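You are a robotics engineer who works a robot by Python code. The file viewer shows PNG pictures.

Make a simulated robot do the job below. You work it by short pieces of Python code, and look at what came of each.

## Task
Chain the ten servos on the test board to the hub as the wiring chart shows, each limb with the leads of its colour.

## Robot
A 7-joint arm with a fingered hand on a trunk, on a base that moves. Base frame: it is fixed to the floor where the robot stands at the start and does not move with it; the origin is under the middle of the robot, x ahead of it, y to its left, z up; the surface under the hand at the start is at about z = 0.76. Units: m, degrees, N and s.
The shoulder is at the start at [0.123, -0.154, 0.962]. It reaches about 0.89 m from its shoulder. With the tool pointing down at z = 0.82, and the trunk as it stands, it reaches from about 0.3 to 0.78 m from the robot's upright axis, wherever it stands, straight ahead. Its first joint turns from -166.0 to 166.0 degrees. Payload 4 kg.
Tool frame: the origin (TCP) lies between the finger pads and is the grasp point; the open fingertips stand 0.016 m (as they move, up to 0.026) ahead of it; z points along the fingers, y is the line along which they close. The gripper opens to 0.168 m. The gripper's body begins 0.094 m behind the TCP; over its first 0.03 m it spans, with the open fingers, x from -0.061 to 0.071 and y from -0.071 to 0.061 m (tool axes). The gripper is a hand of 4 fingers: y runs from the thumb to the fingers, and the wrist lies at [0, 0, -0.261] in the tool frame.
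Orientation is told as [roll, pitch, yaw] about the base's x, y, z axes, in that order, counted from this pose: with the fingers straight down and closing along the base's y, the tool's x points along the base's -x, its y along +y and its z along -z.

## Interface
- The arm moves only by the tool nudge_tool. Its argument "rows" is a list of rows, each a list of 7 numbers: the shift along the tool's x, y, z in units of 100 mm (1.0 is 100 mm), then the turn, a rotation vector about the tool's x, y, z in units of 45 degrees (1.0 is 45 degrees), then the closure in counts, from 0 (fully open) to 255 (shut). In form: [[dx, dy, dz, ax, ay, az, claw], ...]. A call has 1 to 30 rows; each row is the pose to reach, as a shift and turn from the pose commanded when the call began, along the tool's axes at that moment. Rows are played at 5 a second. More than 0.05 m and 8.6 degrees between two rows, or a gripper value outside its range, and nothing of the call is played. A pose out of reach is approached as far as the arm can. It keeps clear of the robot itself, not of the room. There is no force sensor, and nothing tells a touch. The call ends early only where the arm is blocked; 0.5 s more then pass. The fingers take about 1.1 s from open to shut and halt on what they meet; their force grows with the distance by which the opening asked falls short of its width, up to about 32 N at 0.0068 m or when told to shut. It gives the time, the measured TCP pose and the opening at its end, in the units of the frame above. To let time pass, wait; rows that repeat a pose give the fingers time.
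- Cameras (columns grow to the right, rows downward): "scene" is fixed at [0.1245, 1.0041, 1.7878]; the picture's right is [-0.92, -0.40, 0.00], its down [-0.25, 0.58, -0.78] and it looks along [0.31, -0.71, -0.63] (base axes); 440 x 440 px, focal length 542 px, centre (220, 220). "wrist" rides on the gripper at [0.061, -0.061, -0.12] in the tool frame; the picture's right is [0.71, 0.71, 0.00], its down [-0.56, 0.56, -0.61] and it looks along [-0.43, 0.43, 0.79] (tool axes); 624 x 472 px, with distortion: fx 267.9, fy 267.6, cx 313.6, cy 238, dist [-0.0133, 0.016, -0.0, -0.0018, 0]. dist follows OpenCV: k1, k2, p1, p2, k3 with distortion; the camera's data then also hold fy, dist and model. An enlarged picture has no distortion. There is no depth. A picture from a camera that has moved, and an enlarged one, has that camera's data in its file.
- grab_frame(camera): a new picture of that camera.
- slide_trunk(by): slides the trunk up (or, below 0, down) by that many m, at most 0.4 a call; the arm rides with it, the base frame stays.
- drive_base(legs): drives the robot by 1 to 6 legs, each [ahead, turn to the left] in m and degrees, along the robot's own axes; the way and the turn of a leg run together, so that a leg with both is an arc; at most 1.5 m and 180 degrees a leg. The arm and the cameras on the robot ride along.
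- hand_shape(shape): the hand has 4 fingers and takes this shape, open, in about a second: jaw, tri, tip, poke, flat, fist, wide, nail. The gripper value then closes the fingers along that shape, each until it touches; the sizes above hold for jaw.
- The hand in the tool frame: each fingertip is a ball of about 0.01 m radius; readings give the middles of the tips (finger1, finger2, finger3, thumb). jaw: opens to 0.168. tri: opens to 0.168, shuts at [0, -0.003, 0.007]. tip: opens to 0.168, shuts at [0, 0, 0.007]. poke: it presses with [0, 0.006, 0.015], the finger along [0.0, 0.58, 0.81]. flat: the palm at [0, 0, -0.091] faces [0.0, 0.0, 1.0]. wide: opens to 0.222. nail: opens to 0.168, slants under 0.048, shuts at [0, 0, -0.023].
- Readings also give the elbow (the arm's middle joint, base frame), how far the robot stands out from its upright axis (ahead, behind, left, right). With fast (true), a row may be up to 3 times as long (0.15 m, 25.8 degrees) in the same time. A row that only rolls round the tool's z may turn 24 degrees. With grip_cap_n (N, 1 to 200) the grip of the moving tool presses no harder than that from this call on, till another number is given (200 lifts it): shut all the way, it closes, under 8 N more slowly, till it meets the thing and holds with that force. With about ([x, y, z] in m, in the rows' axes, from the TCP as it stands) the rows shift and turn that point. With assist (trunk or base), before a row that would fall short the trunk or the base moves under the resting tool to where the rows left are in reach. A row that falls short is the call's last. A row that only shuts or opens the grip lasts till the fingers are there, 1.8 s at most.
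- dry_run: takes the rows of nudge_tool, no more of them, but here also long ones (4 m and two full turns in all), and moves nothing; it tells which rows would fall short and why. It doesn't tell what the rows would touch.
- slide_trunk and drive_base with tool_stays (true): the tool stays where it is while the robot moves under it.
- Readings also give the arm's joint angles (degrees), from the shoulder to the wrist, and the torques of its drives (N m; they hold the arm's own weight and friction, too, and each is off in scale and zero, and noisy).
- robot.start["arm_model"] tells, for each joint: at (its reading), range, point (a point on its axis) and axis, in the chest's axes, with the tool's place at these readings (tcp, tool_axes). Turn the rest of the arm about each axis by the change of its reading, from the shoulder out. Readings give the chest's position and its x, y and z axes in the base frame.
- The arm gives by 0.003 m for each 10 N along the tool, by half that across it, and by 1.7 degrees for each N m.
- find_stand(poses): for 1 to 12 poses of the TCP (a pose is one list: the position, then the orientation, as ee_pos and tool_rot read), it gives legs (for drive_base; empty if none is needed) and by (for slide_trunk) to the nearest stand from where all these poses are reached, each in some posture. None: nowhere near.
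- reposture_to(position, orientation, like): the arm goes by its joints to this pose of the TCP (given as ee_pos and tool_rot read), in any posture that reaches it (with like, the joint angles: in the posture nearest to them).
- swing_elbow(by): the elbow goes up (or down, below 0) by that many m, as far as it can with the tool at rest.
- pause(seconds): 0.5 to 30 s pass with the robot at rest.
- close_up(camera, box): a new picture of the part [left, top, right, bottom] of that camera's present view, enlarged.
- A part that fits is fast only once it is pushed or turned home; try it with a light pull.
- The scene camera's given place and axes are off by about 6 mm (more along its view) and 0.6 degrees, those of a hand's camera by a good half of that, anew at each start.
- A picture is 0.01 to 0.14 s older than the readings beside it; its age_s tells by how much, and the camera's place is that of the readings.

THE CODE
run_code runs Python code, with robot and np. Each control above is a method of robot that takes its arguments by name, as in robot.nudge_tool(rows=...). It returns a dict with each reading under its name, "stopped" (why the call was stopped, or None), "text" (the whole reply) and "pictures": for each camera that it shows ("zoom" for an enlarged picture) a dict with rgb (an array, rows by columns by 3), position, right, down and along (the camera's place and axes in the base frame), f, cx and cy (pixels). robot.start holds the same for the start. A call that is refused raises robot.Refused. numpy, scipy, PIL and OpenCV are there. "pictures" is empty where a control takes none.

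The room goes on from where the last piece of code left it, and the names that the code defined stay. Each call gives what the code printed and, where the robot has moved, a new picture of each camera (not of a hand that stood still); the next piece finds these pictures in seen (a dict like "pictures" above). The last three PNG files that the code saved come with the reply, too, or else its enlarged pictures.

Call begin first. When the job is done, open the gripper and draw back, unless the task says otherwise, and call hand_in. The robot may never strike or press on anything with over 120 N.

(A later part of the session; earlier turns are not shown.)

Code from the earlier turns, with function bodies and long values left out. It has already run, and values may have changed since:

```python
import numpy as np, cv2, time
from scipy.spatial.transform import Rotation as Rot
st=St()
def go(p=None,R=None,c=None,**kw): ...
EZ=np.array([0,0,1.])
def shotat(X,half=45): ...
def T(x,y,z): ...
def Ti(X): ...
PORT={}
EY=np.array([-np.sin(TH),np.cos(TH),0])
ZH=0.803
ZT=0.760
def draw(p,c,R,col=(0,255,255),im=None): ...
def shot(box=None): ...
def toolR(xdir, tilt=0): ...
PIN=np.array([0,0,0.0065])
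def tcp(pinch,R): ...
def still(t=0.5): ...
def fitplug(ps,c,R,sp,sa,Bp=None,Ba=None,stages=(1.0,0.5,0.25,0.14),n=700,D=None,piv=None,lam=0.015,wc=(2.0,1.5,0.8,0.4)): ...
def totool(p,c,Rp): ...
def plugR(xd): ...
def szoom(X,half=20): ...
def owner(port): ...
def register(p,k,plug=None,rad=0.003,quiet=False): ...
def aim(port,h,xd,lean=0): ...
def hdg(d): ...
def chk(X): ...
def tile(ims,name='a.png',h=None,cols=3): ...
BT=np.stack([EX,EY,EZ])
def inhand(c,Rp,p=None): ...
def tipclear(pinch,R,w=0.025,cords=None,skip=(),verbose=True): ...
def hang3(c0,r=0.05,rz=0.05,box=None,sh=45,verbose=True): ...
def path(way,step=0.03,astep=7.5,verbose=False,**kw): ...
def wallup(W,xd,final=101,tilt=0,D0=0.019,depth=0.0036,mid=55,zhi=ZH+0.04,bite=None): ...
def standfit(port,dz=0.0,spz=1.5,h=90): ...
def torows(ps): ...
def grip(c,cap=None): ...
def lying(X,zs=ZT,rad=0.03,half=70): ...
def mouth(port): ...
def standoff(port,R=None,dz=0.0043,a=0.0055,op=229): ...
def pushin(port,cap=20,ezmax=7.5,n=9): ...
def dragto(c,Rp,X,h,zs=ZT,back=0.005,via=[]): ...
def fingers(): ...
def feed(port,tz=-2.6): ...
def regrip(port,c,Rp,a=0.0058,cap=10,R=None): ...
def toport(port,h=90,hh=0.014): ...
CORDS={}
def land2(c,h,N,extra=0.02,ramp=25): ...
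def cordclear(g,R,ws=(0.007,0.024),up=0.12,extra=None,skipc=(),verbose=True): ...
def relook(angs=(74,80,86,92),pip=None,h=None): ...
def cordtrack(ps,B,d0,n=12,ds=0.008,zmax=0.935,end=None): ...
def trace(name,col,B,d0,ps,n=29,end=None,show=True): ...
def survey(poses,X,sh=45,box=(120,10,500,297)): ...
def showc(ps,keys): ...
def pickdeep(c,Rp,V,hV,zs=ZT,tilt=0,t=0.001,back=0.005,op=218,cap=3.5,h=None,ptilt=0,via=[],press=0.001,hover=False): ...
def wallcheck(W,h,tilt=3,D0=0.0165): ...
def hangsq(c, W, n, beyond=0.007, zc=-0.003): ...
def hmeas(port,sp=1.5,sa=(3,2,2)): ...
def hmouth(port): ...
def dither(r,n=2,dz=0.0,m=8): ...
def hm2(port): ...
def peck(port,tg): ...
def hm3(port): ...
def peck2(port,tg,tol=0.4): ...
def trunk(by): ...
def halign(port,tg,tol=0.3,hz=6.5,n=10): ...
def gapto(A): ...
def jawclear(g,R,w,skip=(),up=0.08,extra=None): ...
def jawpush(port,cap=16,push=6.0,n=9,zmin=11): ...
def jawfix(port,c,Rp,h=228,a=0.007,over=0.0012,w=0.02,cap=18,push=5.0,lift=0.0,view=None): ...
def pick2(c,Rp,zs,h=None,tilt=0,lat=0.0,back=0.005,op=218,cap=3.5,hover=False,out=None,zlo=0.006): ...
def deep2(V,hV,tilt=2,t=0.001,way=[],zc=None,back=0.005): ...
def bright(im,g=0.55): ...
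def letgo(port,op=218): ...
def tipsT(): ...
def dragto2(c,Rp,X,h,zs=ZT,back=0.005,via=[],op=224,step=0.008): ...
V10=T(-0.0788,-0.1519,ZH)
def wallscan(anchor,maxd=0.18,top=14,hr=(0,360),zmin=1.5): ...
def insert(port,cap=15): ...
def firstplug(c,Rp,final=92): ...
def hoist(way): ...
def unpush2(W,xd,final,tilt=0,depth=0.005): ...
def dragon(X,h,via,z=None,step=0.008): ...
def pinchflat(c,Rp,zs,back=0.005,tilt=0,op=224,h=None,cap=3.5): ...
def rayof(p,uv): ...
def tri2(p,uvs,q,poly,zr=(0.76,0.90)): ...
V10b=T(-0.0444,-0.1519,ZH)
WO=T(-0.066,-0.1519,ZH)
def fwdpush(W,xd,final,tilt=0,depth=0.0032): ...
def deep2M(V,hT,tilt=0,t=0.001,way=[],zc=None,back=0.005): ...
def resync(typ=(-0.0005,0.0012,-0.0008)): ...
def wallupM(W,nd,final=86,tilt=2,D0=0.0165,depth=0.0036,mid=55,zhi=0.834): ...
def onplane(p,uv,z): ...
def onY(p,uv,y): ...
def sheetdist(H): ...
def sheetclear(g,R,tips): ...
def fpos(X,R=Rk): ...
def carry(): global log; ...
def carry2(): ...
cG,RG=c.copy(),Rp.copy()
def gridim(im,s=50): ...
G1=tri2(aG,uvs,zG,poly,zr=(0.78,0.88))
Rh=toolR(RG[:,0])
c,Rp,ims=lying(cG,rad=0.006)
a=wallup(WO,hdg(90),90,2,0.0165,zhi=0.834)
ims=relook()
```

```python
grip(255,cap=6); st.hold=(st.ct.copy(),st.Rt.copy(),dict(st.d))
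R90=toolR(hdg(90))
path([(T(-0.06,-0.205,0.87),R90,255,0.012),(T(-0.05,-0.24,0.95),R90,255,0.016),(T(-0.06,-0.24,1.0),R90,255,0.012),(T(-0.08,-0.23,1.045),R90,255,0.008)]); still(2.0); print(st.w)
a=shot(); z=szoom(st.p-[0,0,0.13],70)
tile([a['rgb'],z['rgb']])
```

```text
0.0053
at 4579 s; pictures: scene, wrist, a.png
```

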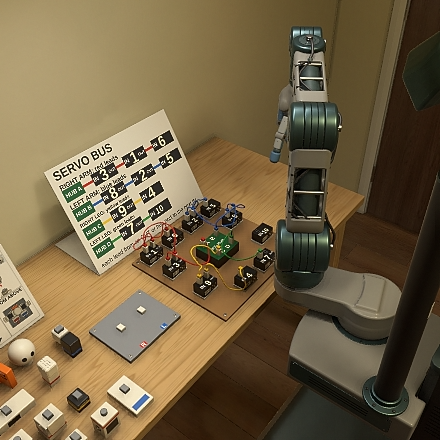

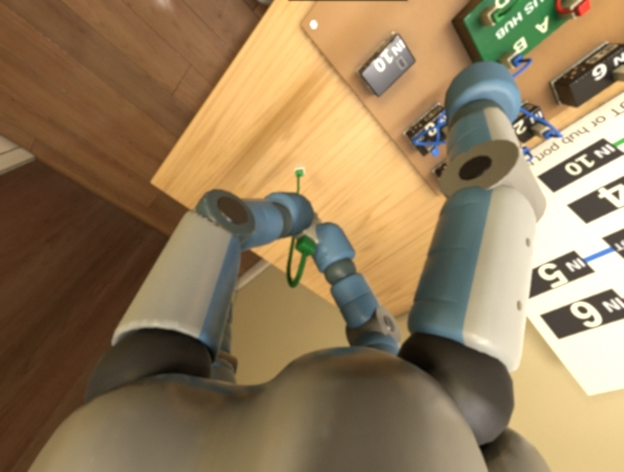

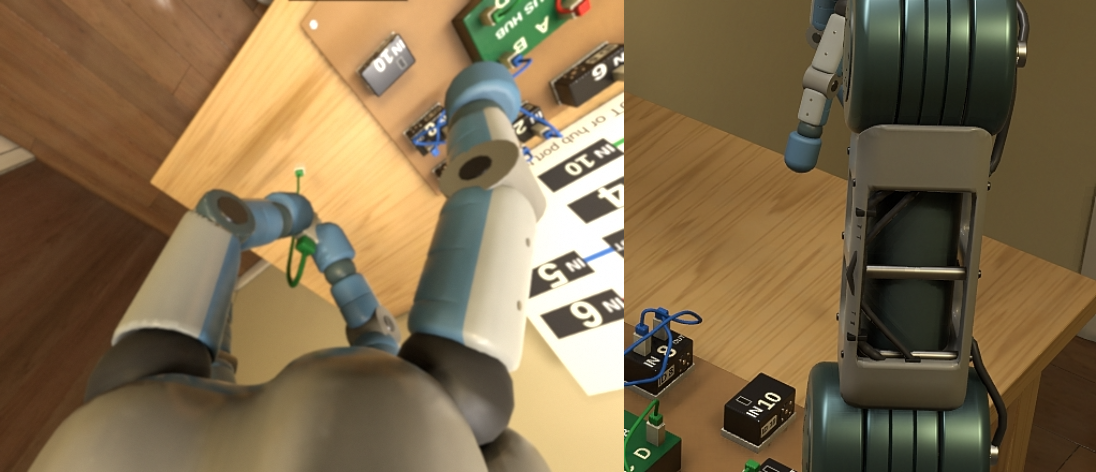

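```python
path([(T(-0.02,-0.20,1.06),R90,255,0.008)]); still(1.5); print(st.w)
c2,R2,h2,ims=hang3(st.p-[0,0,0.205]-0.03*EY,r=0.045,rz=0.04)
print(Ti(c2),h2,Ti(st.cp)-Ti(c2))
tile(ims+[szoom(st.p-[0,0,0.13],70)['rgb']])
```

```text
0.0037
hanging at [-0.0059 -0.2418  0.8523] face normal 146.0 down 90 fit 1.92
[-0.0059 -0.2418  0.8523] 146.00564686283457 [-0.0141  0.0418  0.2077]
at 4583 s; pictures: scene, wrist, a.png
```

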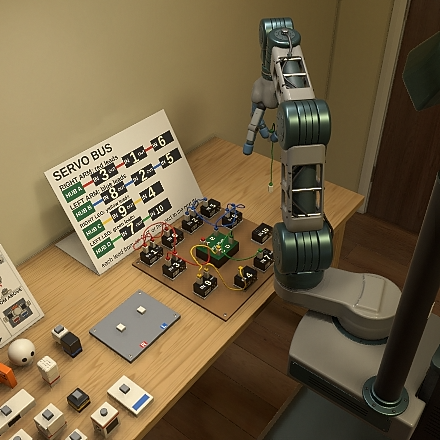

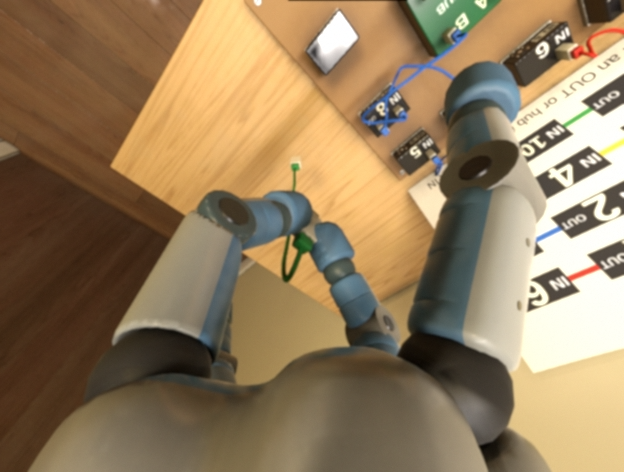

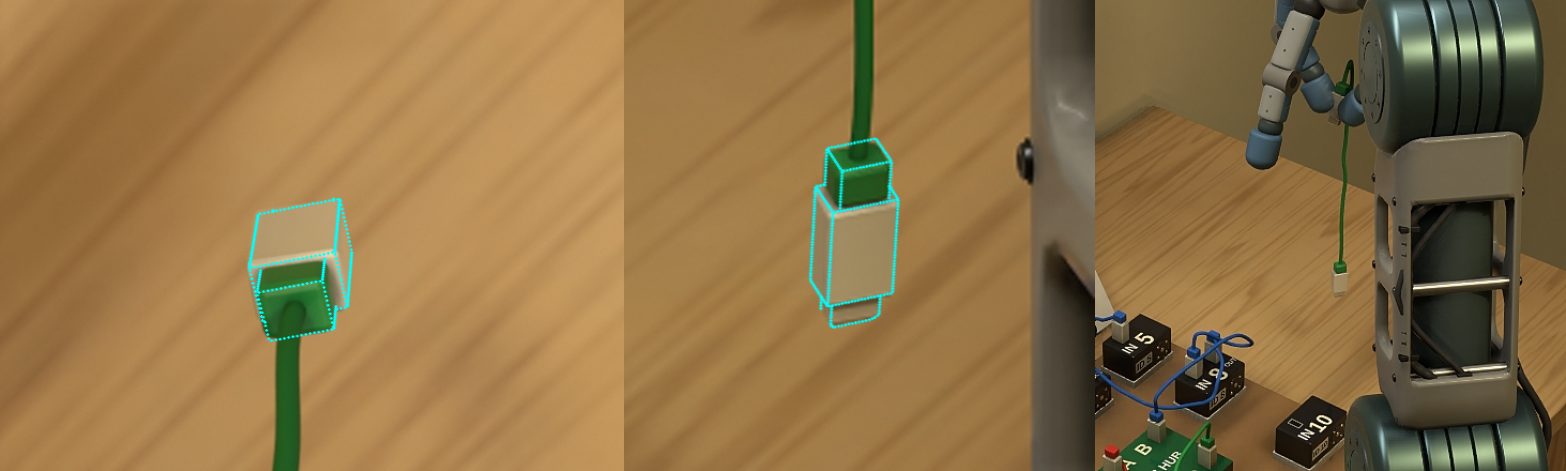

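```python
grip(255,cap=3.5); print(st.w)
off=st.cp-(c2+0.014*EZ); L=0.031; N=T(-0.088,-0.258,ZT); hh=146
def J(th): t=np.radians(th); return N+L*np.sin(t)*hdg(hh)+(L*np.cos(t))*EZ+off
way=[(J(0)+[0,0,0.025],None,255,0.014),(J(0)+[0,0,0.006],None,255,0.007),(None,None,255),(J(0)+[0,0,0.001],None,255,0.003)]
way+=[(J(t)+0.006*min(1,t/30)*hdg(hh),None,255) for t in np.linspace(8,90,8)]
pe=J(90)+0.008*hdg(hh); print(Ti(pe))
way+=[(T(-0.155,-0.185,0.925),None,255,0.012),(T(-0.165,-0.165,0.875),None,255,0.016),(T(-0.155,-0.145,0.83),None,255,0.016)]
path(way); print(st.w)
a=shot(); tile([a['rgb'],shotat(st.p+st.R@PIN,30)['rgb']])
```

```text
0.0047
[-0.1344 -0.1944  0.9537]
0.006
at 4592 s; pictures: scene, wrist, a.png
```

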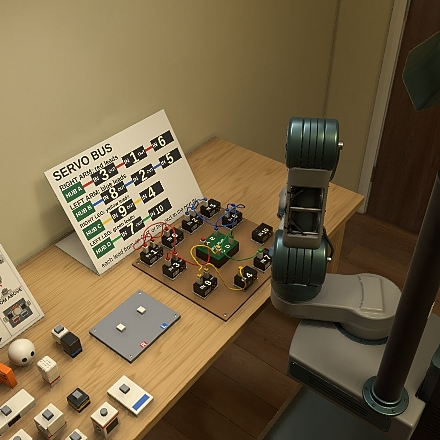

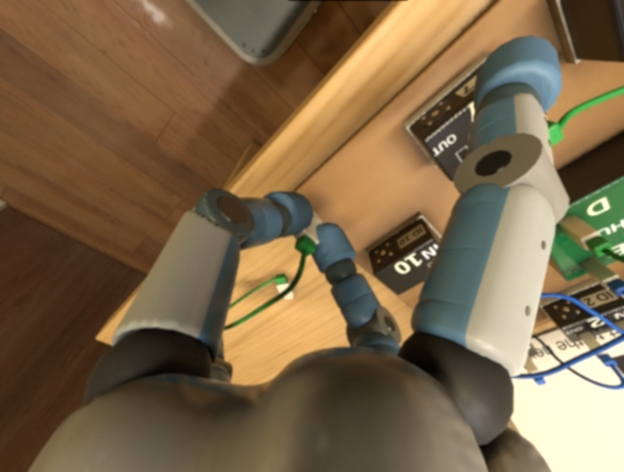

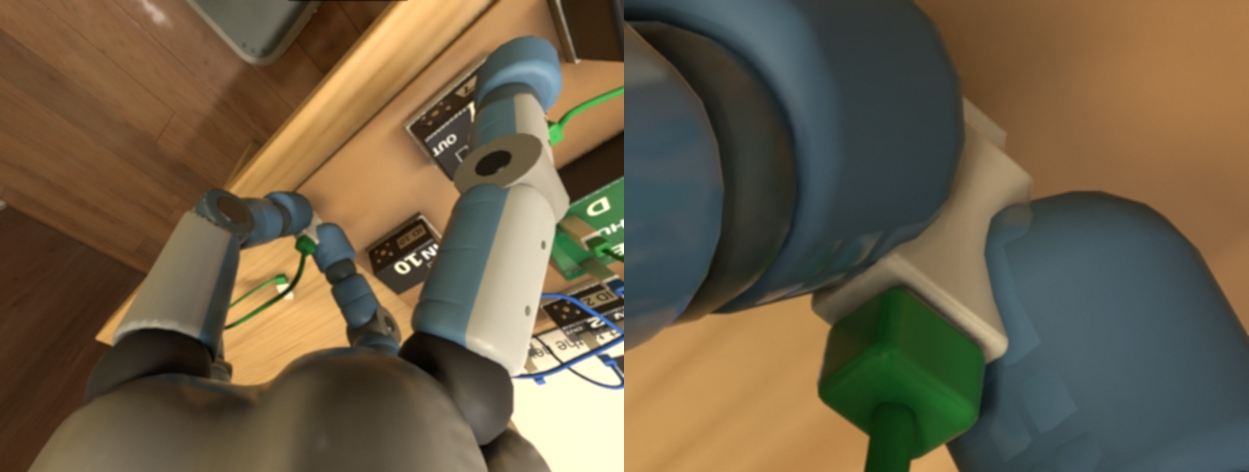

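```python
a=shotat(T(-0.11,-0.25,0.77),60)
path([(T(-0.12,-0.135,0.848),None,255,0.008),(T(-0.054,-0.125,0.848),None,255,0.008)]); still()
ims=relook(); b=shot()
tile([a['rgb'],b['rgb']]+ims,cols=2)
```

```text
fit 1.27 {'pip': array([-1.3,  0.2,  1.9]), 'ang': 83.1, 'skew': array([0.2, 0.5]), 'down': 82.9} w 0.006
at 4596 s; pictures: scene, wrist, a.png
```

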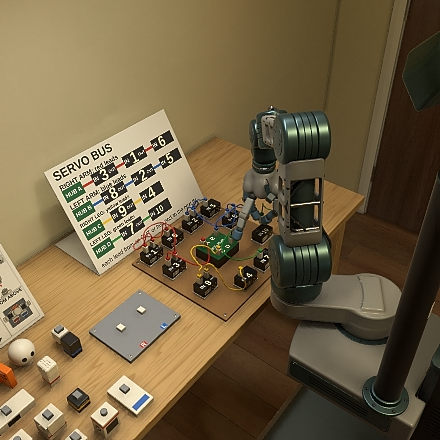

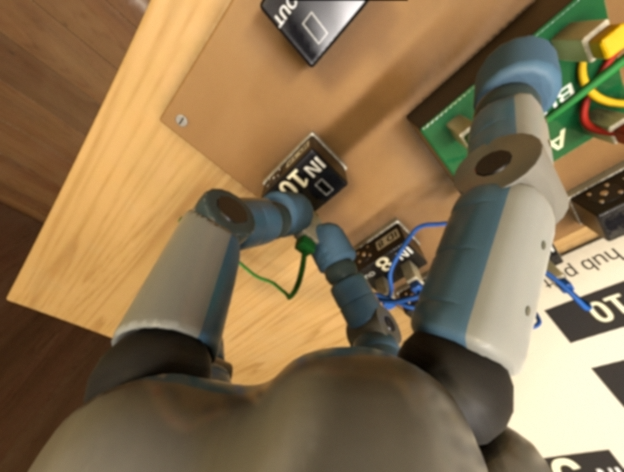

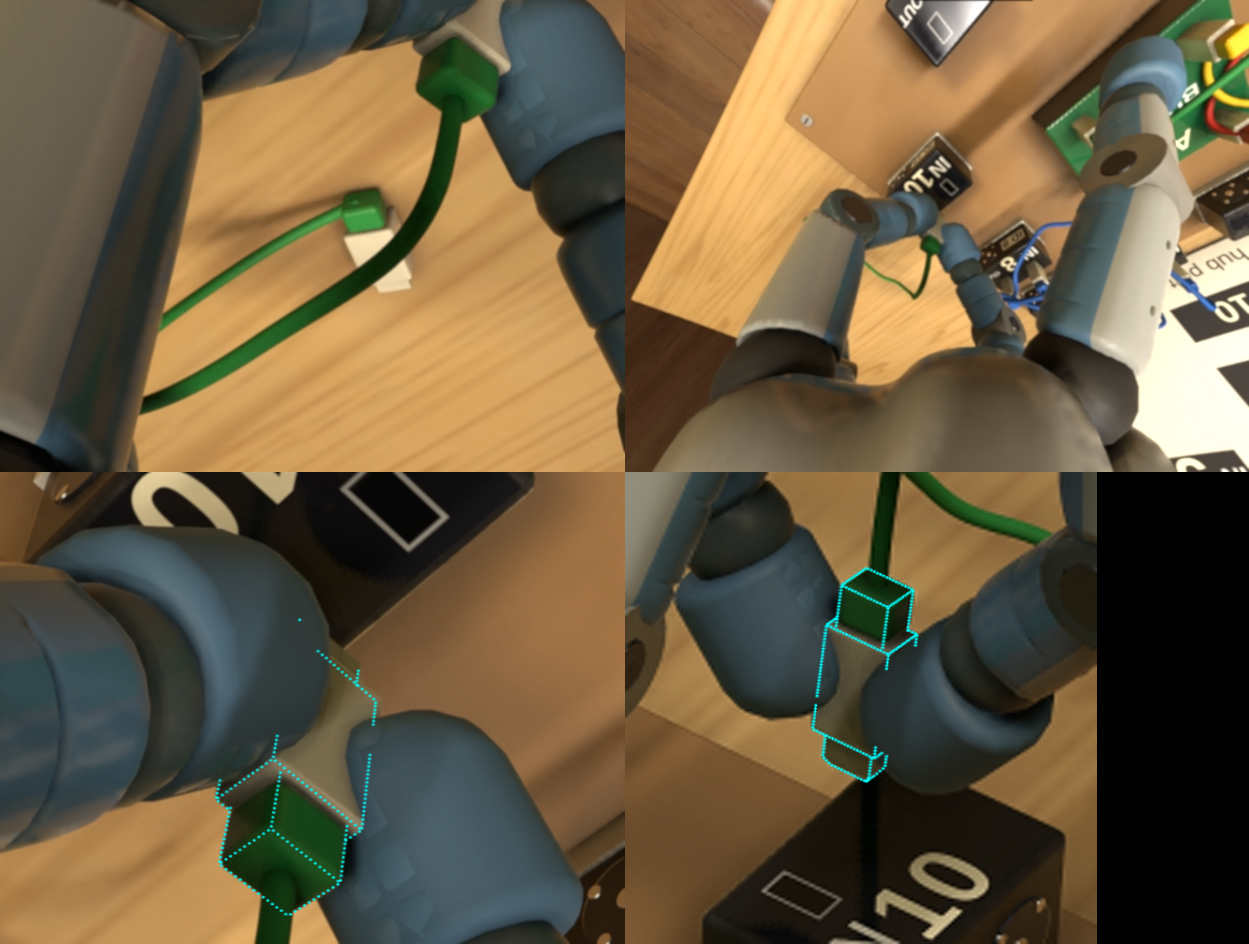

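```python
ims=toport('10i',90); grip(255,cap=4)
ims+=mouth('10i')
tile(ims,cols=2)
```

```text
  tool hdg 90.5 tilt 6.9
 clear f1,f2,f3,th [[13.5, 4.5, 80.3, 4.2], [8.5, 4.5, 65.3, 4.2], [5.7, 4.5, 50.3, 4.2]]
  tip [-1.6  2.2 13. ] lean [-0.2  1.4] yaw -0.1 pip [-1.5  0.4  1.7] ang 81.6 cc 0.27 err [-1.5  1.5 -0.2]
  tip [ 1.9 -1.4  3.7] lean [1.  0.8] yaw -0.7 pip [-1.1  1.   1.9] ang 82.3 cc 0.29 err [ 0.1  0.7 -1.9]
  tip [-0.4  1.   1.6] lean [0.4 1.3] yaw -0.5 pip [-1.2  0.8  1.7] ang 81.7 cc 0.3 err [ 0.1  2.4 -0.8]
  tip [-0.3 -0.4  1.3] lean [0.6 1. ] yaw -0.7 pip [-1.   0.7  1.6] ang 82.0 cc 0.25 err [-0.7  0.5 -1.3]
at 4603 s; pictures: scene, wrist, a.png
```

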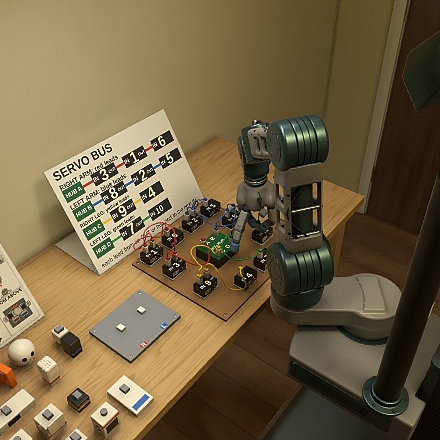

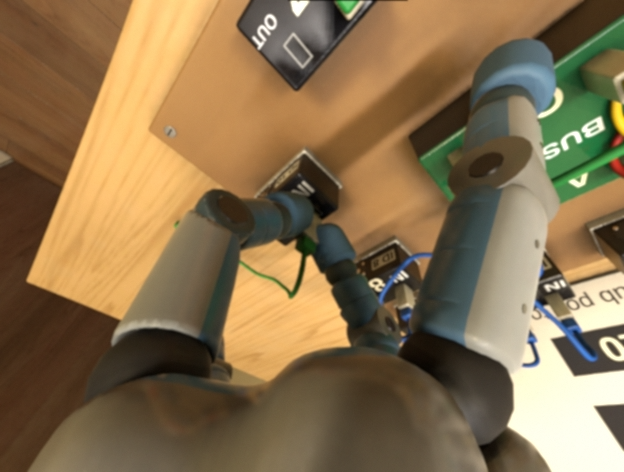

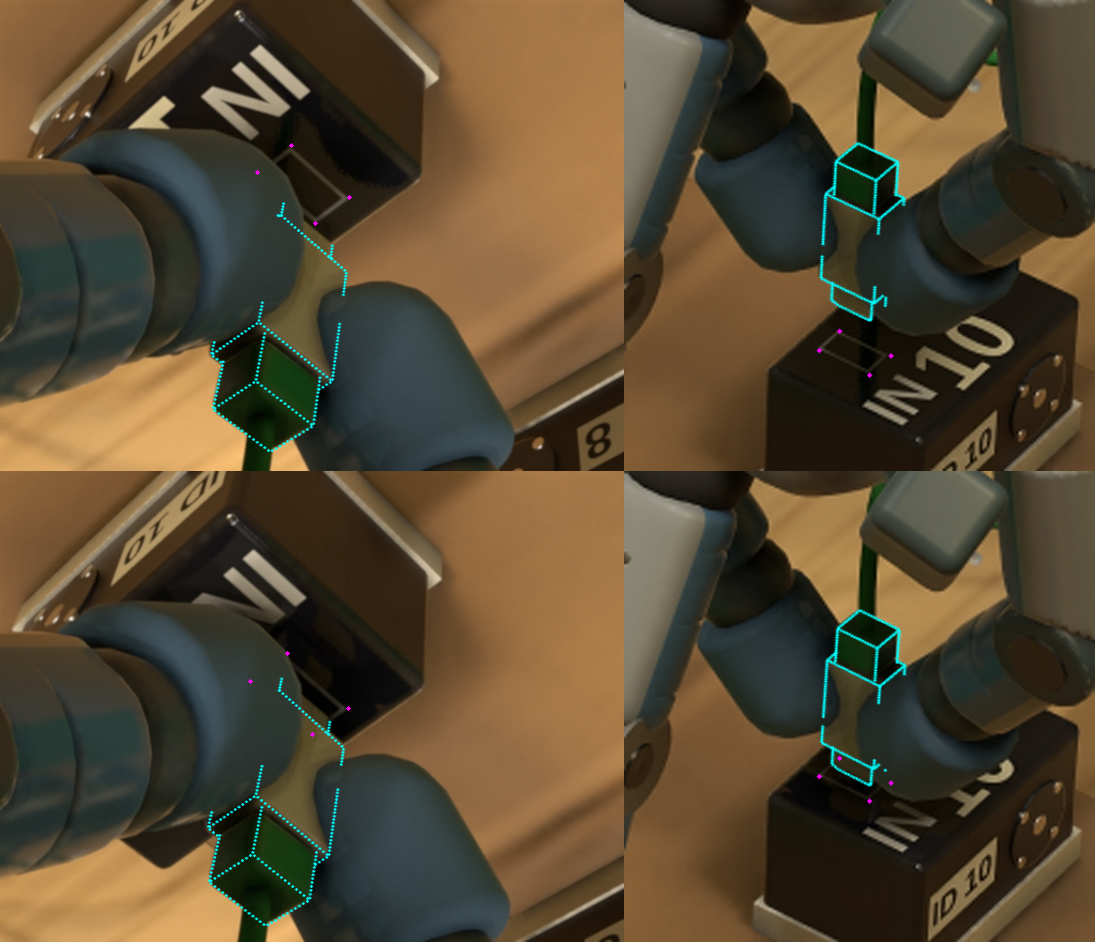

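```python
grip(255,cap=5)
ims=feed('10i'); c,Rp,i2=standfit('10i',0.0043,1.5,90); print(inhand(c,Rp), 'hp',((st.p+st.R@PIN)[2]-ZH)*1000, st.r['joint angles'])
tile(ims+i2,cols=2)
```

```text
feed [(-0.6, -1.8), (-1.5, -1.3), (-2.1, -0.5)] w 0.0056
  tip [-0.4 -0.6 -2. ] lean [1.1 0.8] yaw -1.1 pip [-1.  -0.7  2.3] ang 82.3 cc 0.27 err [-0.4  0.9 -0.5]
  stand tip [-0.5 -0.5 -1.9] rot [ 1.3 -0.9 -1.1] fit 1.26 0.28
{'pip': array([-0.5, -0.9,  2. ]), 'ang': 82.1, 'skew': array([1.4, 1.6]), 'down': 88.6} hp 15.648538450582228 [-36.5, 70.8, 6.7, 123.9, 8.3, 45.2, -40.4]
at 4608 s; pictures: scene, wrist, a.png
```

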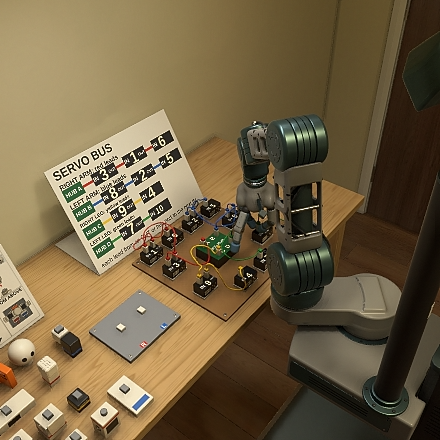

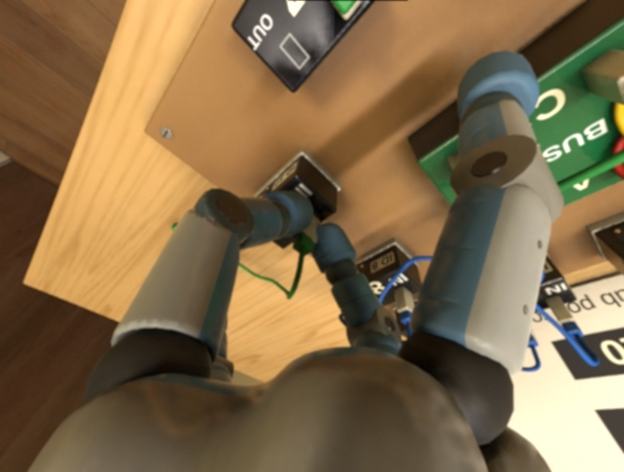

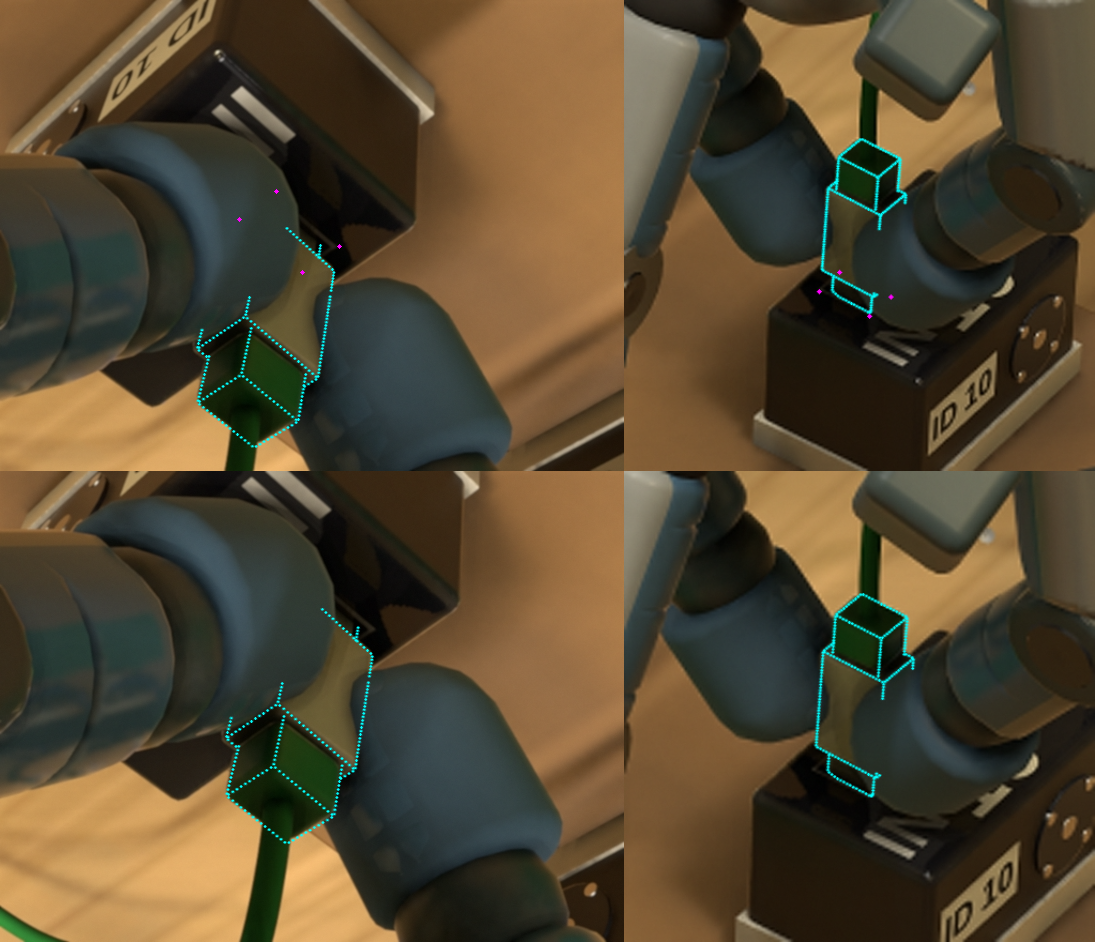

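```python
def tilt_now(): return np.degrees(np.arcsin(-st.cR[2,0]))
def pivot(port,dt,dzc=0.0):
    g=st.cp+st.cR@PIN+[0,0,dzc]; R=st.cR@Rot.from_rotvec([0,-np.radians(dt),0]).as_matrix()
    R0=st.cR.copy(); g0=st.cp+st.cR@PIN; way=[]
    for s in np.linspace(0,1,max(2,int(abs(dt)/1.0))+1)[1:]:
        Rs=R0@Rot.from_rotvec([0,-np.radians(dt*s),0]).as_matrix(); way.append((tcp(g0+(g-g0)*s,Rs),Rs,255))
    path(way); still()
    return chk(port)
def chk(port,dz=0.0045):
    z=szoom(PORT[port]+[0,0,0.014],12); c0=PORT[port]+[0,0,0.010+dz]; w=register(shotat(c0+[0,0,0.003],45),owner(port),(c0,plugR(hdg(90))),quiet=True)
    c,Rp,s_,x=fitplug([z,w],c0,plugR(hdg(90)),[0.8,1.0,1.2],[3,7,4],piv=np.array([0.013,0,0])); A=BT@Rp
    st.e=(Ti(c+0.017*Rp[:,0])-Ti(PORT[port]))*1000; st.lean=np.degrees(A[:2,0]); st.ct,st.Rt=totool(w,c,Rp); st.d=inhand(c,Rp,w)
    print('tilt %.1f'%tilt_now(),'tip',np.round(st.e,1),'lean',np.round(st.lean,1),st.d['pip'],st.d['ang'],'err',np.round(BT@(st.p-st.cp)*1000,1),'fit',round(s_,2),'w',st.w); return [draw(w,c,Rp),draw(z,c,Rp)]
go(st.cp-[0,0,0.0013]); grip(255,cap=3); still(); ims=chk('10i')
ims+=pivot('10i',-6)
tile(ims,cols=2)
```

```text
tilt 6.9 tip [ 0.1 -1.4 -3.3] lean [-0.   1.9] [-1.8 -0.3  2.9] 81.1 err [-0.3  0.6  0.9] fit 1.3 w 0.0049
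tilt 0.9 tip [ 0.6 -0.5 -1.6] lean [ 0.4 -1.2] [0.7 1.2 2.4] 90.2 err [-0.6  2.  -0.4] fit 1.13 w 0.0041
at 4613 s; pictures: scene, wrist, a.png
```

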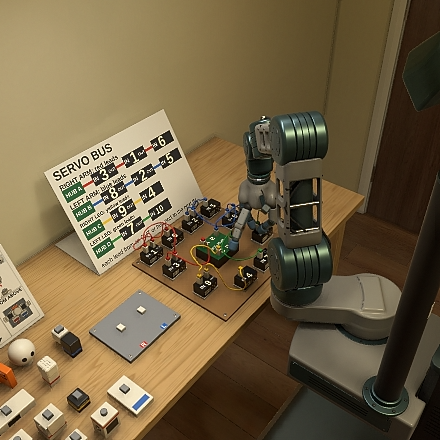

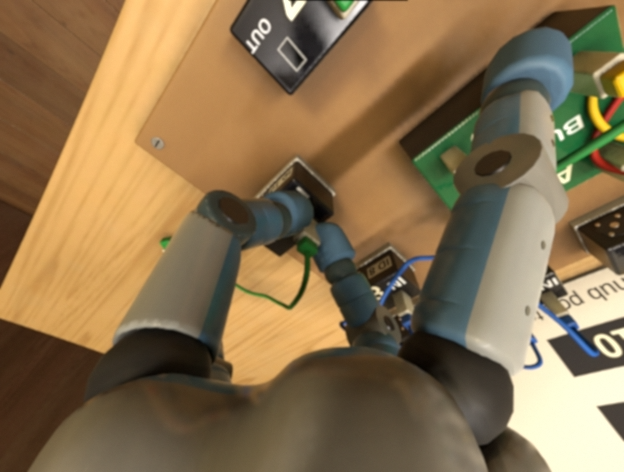

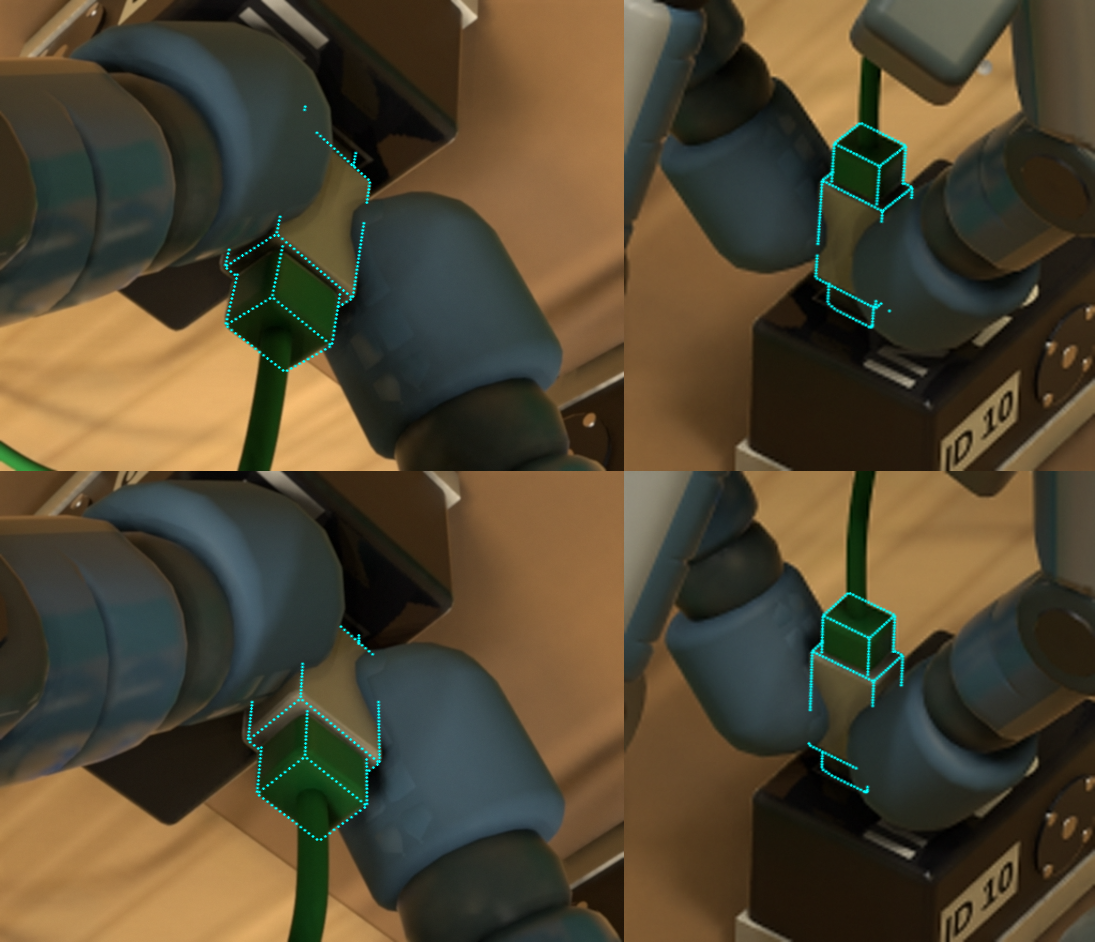

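```python
go(st.cp-0.0004*EY); st.dz=0.0048
c,Rp,ims=pushin('10i',cap=14,n=5)
tile(ims,cols=2)
```

```text
ez 0.4 hp 13.4 tip [-0.4 -0.7 -2.8] lean [-3.9  2. ] yaw -3.1 w 0.0048
  ez -0.3 hp 10.9 tip [-0.3 -0.8 -3. ] lean [-2.7 -0. ] yaw -1.5 w 0.0048
  ez 1.1 hp 10.5 tip [-0.2 -0.7 -2.8] lean [-2.4 -1. ] yaw -0.9 w 0.0048
at 4617 s; pictures: scene, wrist, a.png
```

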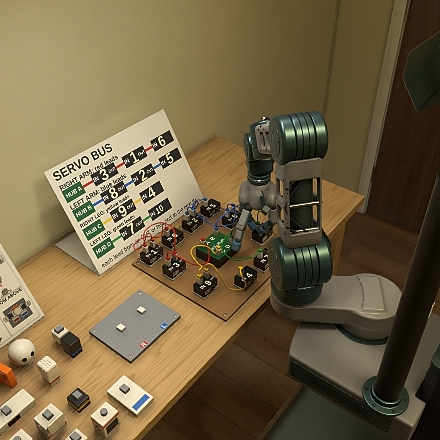

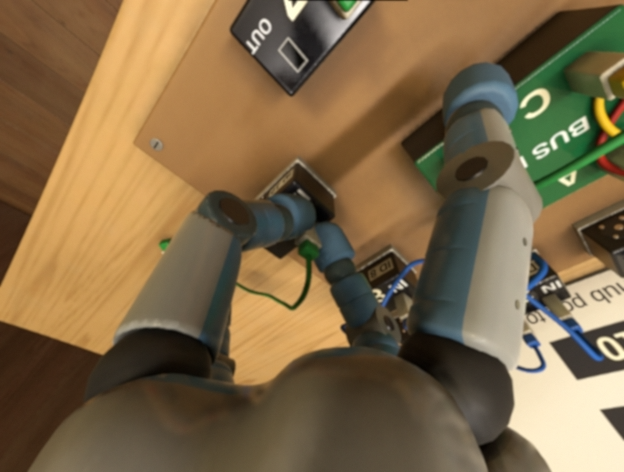

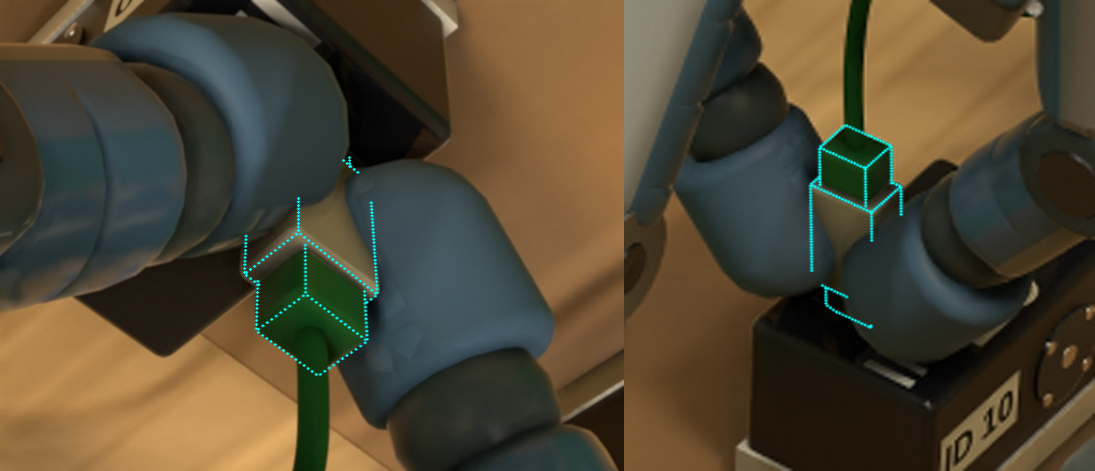

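```python
grip(255,cap=6); grip(255,cap=3); still(0.5)
c,Rp,ims=standoff('10i',None,dz=0.0043,a=0.0055,op=230)
tile(ims+[shot()['rgb']],cols=3)
```

```text
stand tip [-0.3  0.1 -2. ] rot [-1.1  1.2  0. ] fit 1.27 0.7
at 4623 s; pictures: scene, wrist, a.png
```

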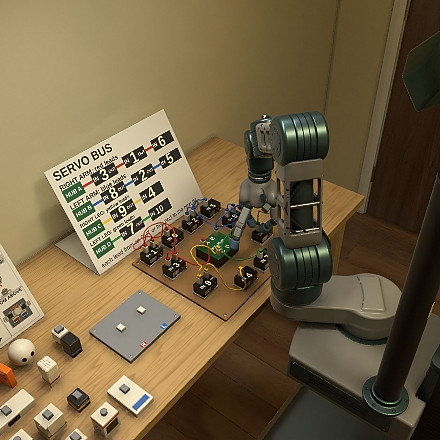

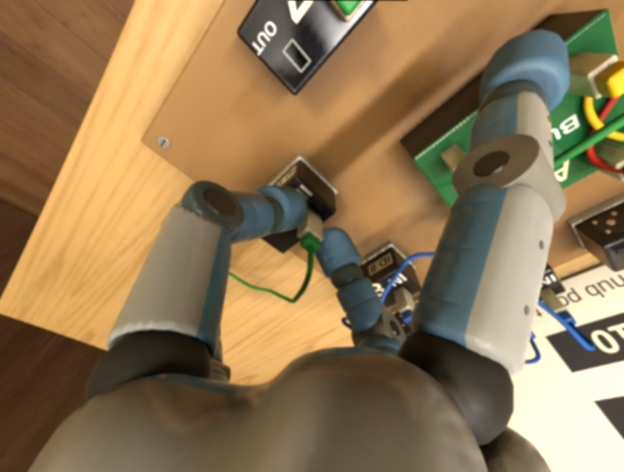

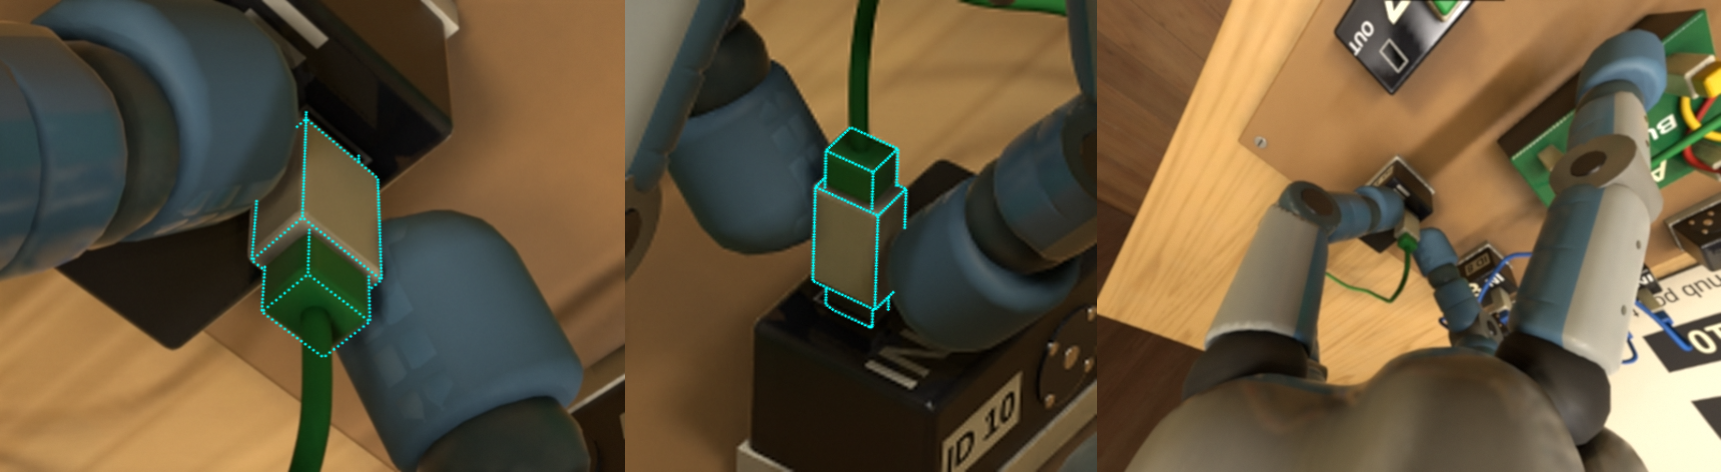

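```python
Rn=toolR(hdg(90),-16); g0=st.cp+st.cR@PIN; R0=st.cR.copy(); g1=c-0.0062*Rp[:,0]
sl=Rot.from_matrix(R0.T@Rn).as_rotvec()
path([(None,None,227)]+[(tcp(g0+(g1-g0)*s,R0@Rot.from_rotvec(sl*s).as_matrix()),R0@Rot.from_rotvec(sl*s).as_matrix(),227) for s in np.linspace(0,1,9)[1:]]); still()
print(np.round(BT@(st.p-st.cp)*1000,1),np.round(np.degrees(Rot.from_matrix(st.R@st.cR.T).as_rotvec()),2))
c,Rp,ims=standfit('10i',0.0048,1.2,90)
if st.fit>0.9:
    regrip('10i',c,Rp,a=0.0062,cap=4)
    ims+=chk('10i',0.0048)
tile(ims,cols=2)
```

```text
[-0.7  1.4 -0.6] [ 0.   -0.    0.21]
  stand tip [-0.5  0.7 -1.1] rot [-4.3  0.9  1.9] fit 1.41 0.76
  regrip w 0.0114 {'pip': array([-5.7,  0.6,  0.1]), 'ang': 106.9, 'skew': array([-1.9, -4.1]), 'down': 87.9}
tilt -16.0 tip [ 0.5 -0.5 -2.6] lean [-0.6 -0.1] [-7.3  0.4  1.4] 106.2 err [-1.3  1.  -0.9] fit 1.28 w 0.0114
at 4629 s; pictures: scene, wrist, a.png
```

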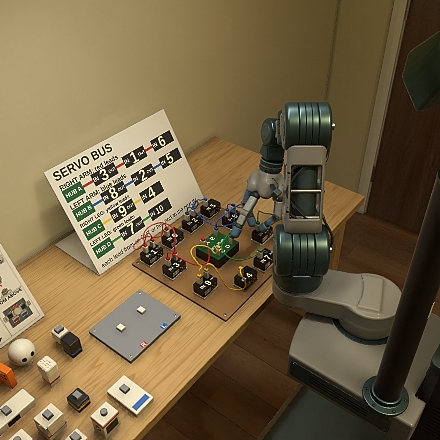

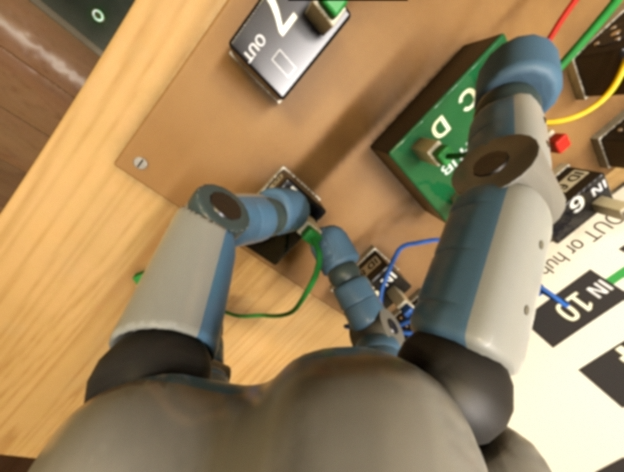

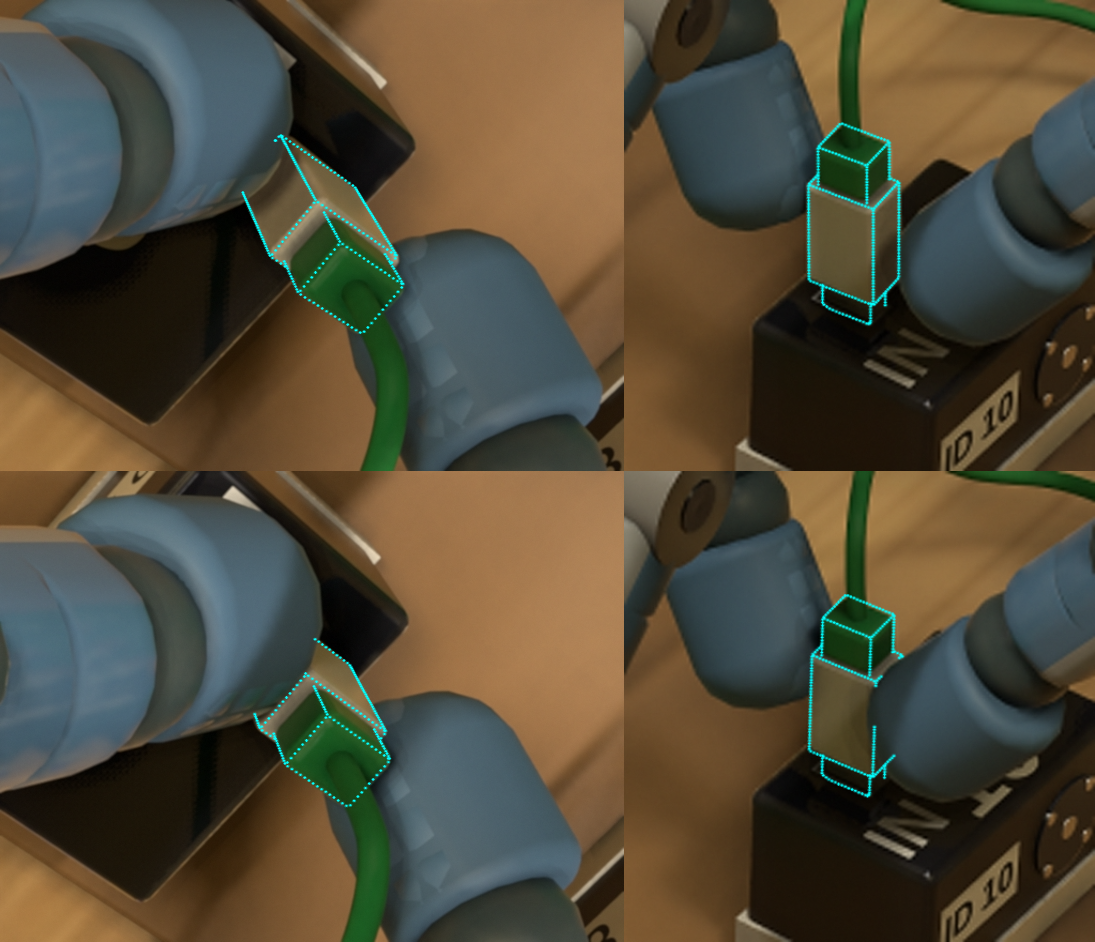

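```python
p0=st.cp.copy()
path([(p0+[0,0,0.006],None,255,0.002),(p0+[0,0,0.022],None,255,0.006)]); still(); print(st.w)
pp,Ra=aim('7o',0.02,hdg(90)); print(Ti(pp),Ti(st.cp))
path([(T(Ti(pp)[0]+0.006,Ti(st.cp)[1]+0.008,st.cp[2]),None,255,0.008),(np.r_[pp[:2],st.cp[2]],None,255,0.008)]); still(); print(st.w, st.r['joint angles'])
ims=toport('7o',90)
tile(ims+[shot()['rgb']],cols=3)
```

```text
0.0114
[-0.1195 -0.0559  0.8535] [-0.053  -0.1133  0.8537]
0.0114 [-25.9, 82.9, -3.9, 132.6, -19.9, 63.4, -39.8]
  tool hdg 87.1 tilt -16.2
 clear f1,f2,f3,th [[35.1, 10.4, 27.3, 9.9], [22.9, 10.4, 21.6, 9.9], [15.0, 10.4, 17.5, 9.9]]
  tip [-1.3  0.2 13.6] lean [ 2.1 -2. ] yaw -0.7 pip [-6.  -0.3  1.3] ang 108.4 cc 0.68 err [-1.5  2.1 -1.6]
  tip [-0.7  2.   7.4] lean [-0.2  1.8] yaw 1.2 pip [-6.3 -0.3  1.2] ang 106.7 cc 0.71 err [ 0.2  0.9 -0.1]
at 4638 s; pictures: scene, wrist, a.png
```

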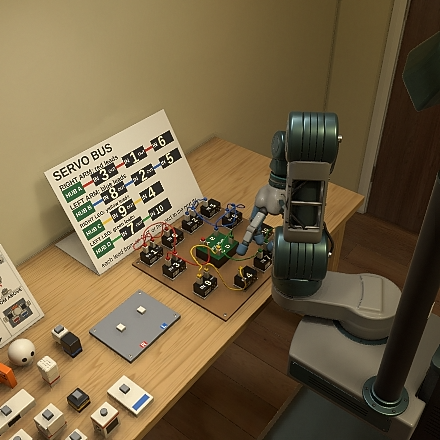

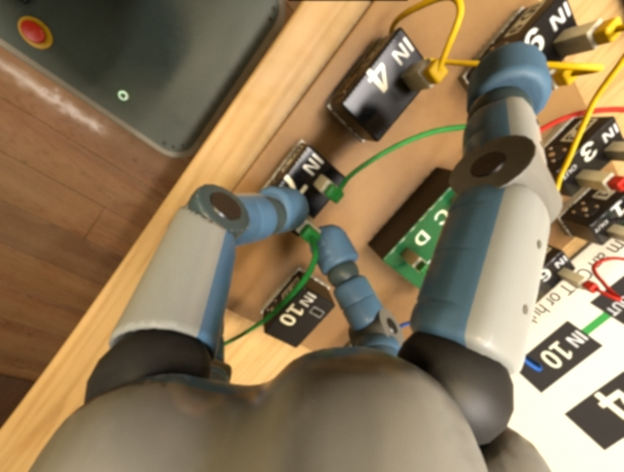

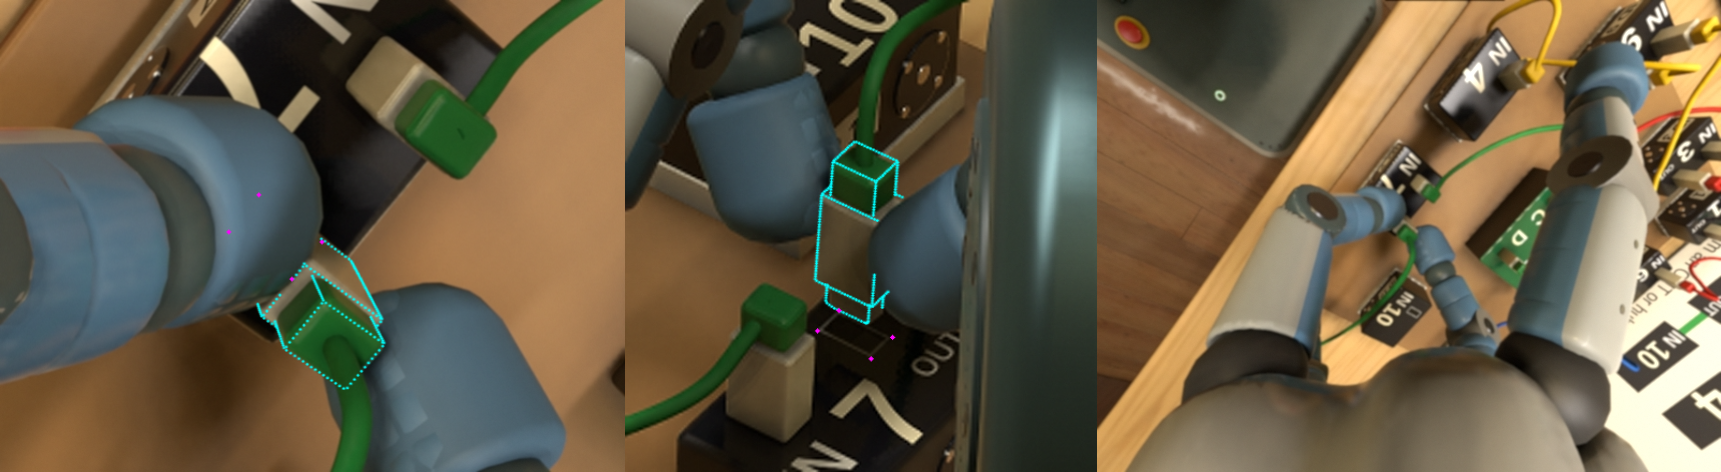

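```python
grip(255,cap=5)
ims=mouth('7o')
if np.hypot(*st.e[:2])<0.9:
    ims+=feed('7o')
tile(ims,cols=2)
```

```text
tip [-0.4  0.5  3.6] lean [-0.4  1.8] yaw 1.0 pip [-5.3 -0.5  1.1] ang 106.7 cc 0.64 err [-1.1  1.3 -1.5]
  tip [-0.1 -0.2  2.4] lean [-2.2  1.5] yaw 1.6 pip [-4.9 -0.1  1.2] ang 107.1 cc 0.53 err [-1.5  0.9 -1.1]
  feed [(1.9, -0.2), (0.5, -0.2), (0.1, 0.8), (-1.4, 0.7), (-2.8, 0.7)] w 0.0121
  tip [-0.3  0.1 -1.9] lean [-1.1  3.3] yaw 0.6 pip [-4.2 -0.4  1.2] ang 105.3 cc 0.56 err [-1.1  2.   0.7]
at 4646 s; pictures: scene, wrist, a.png
```

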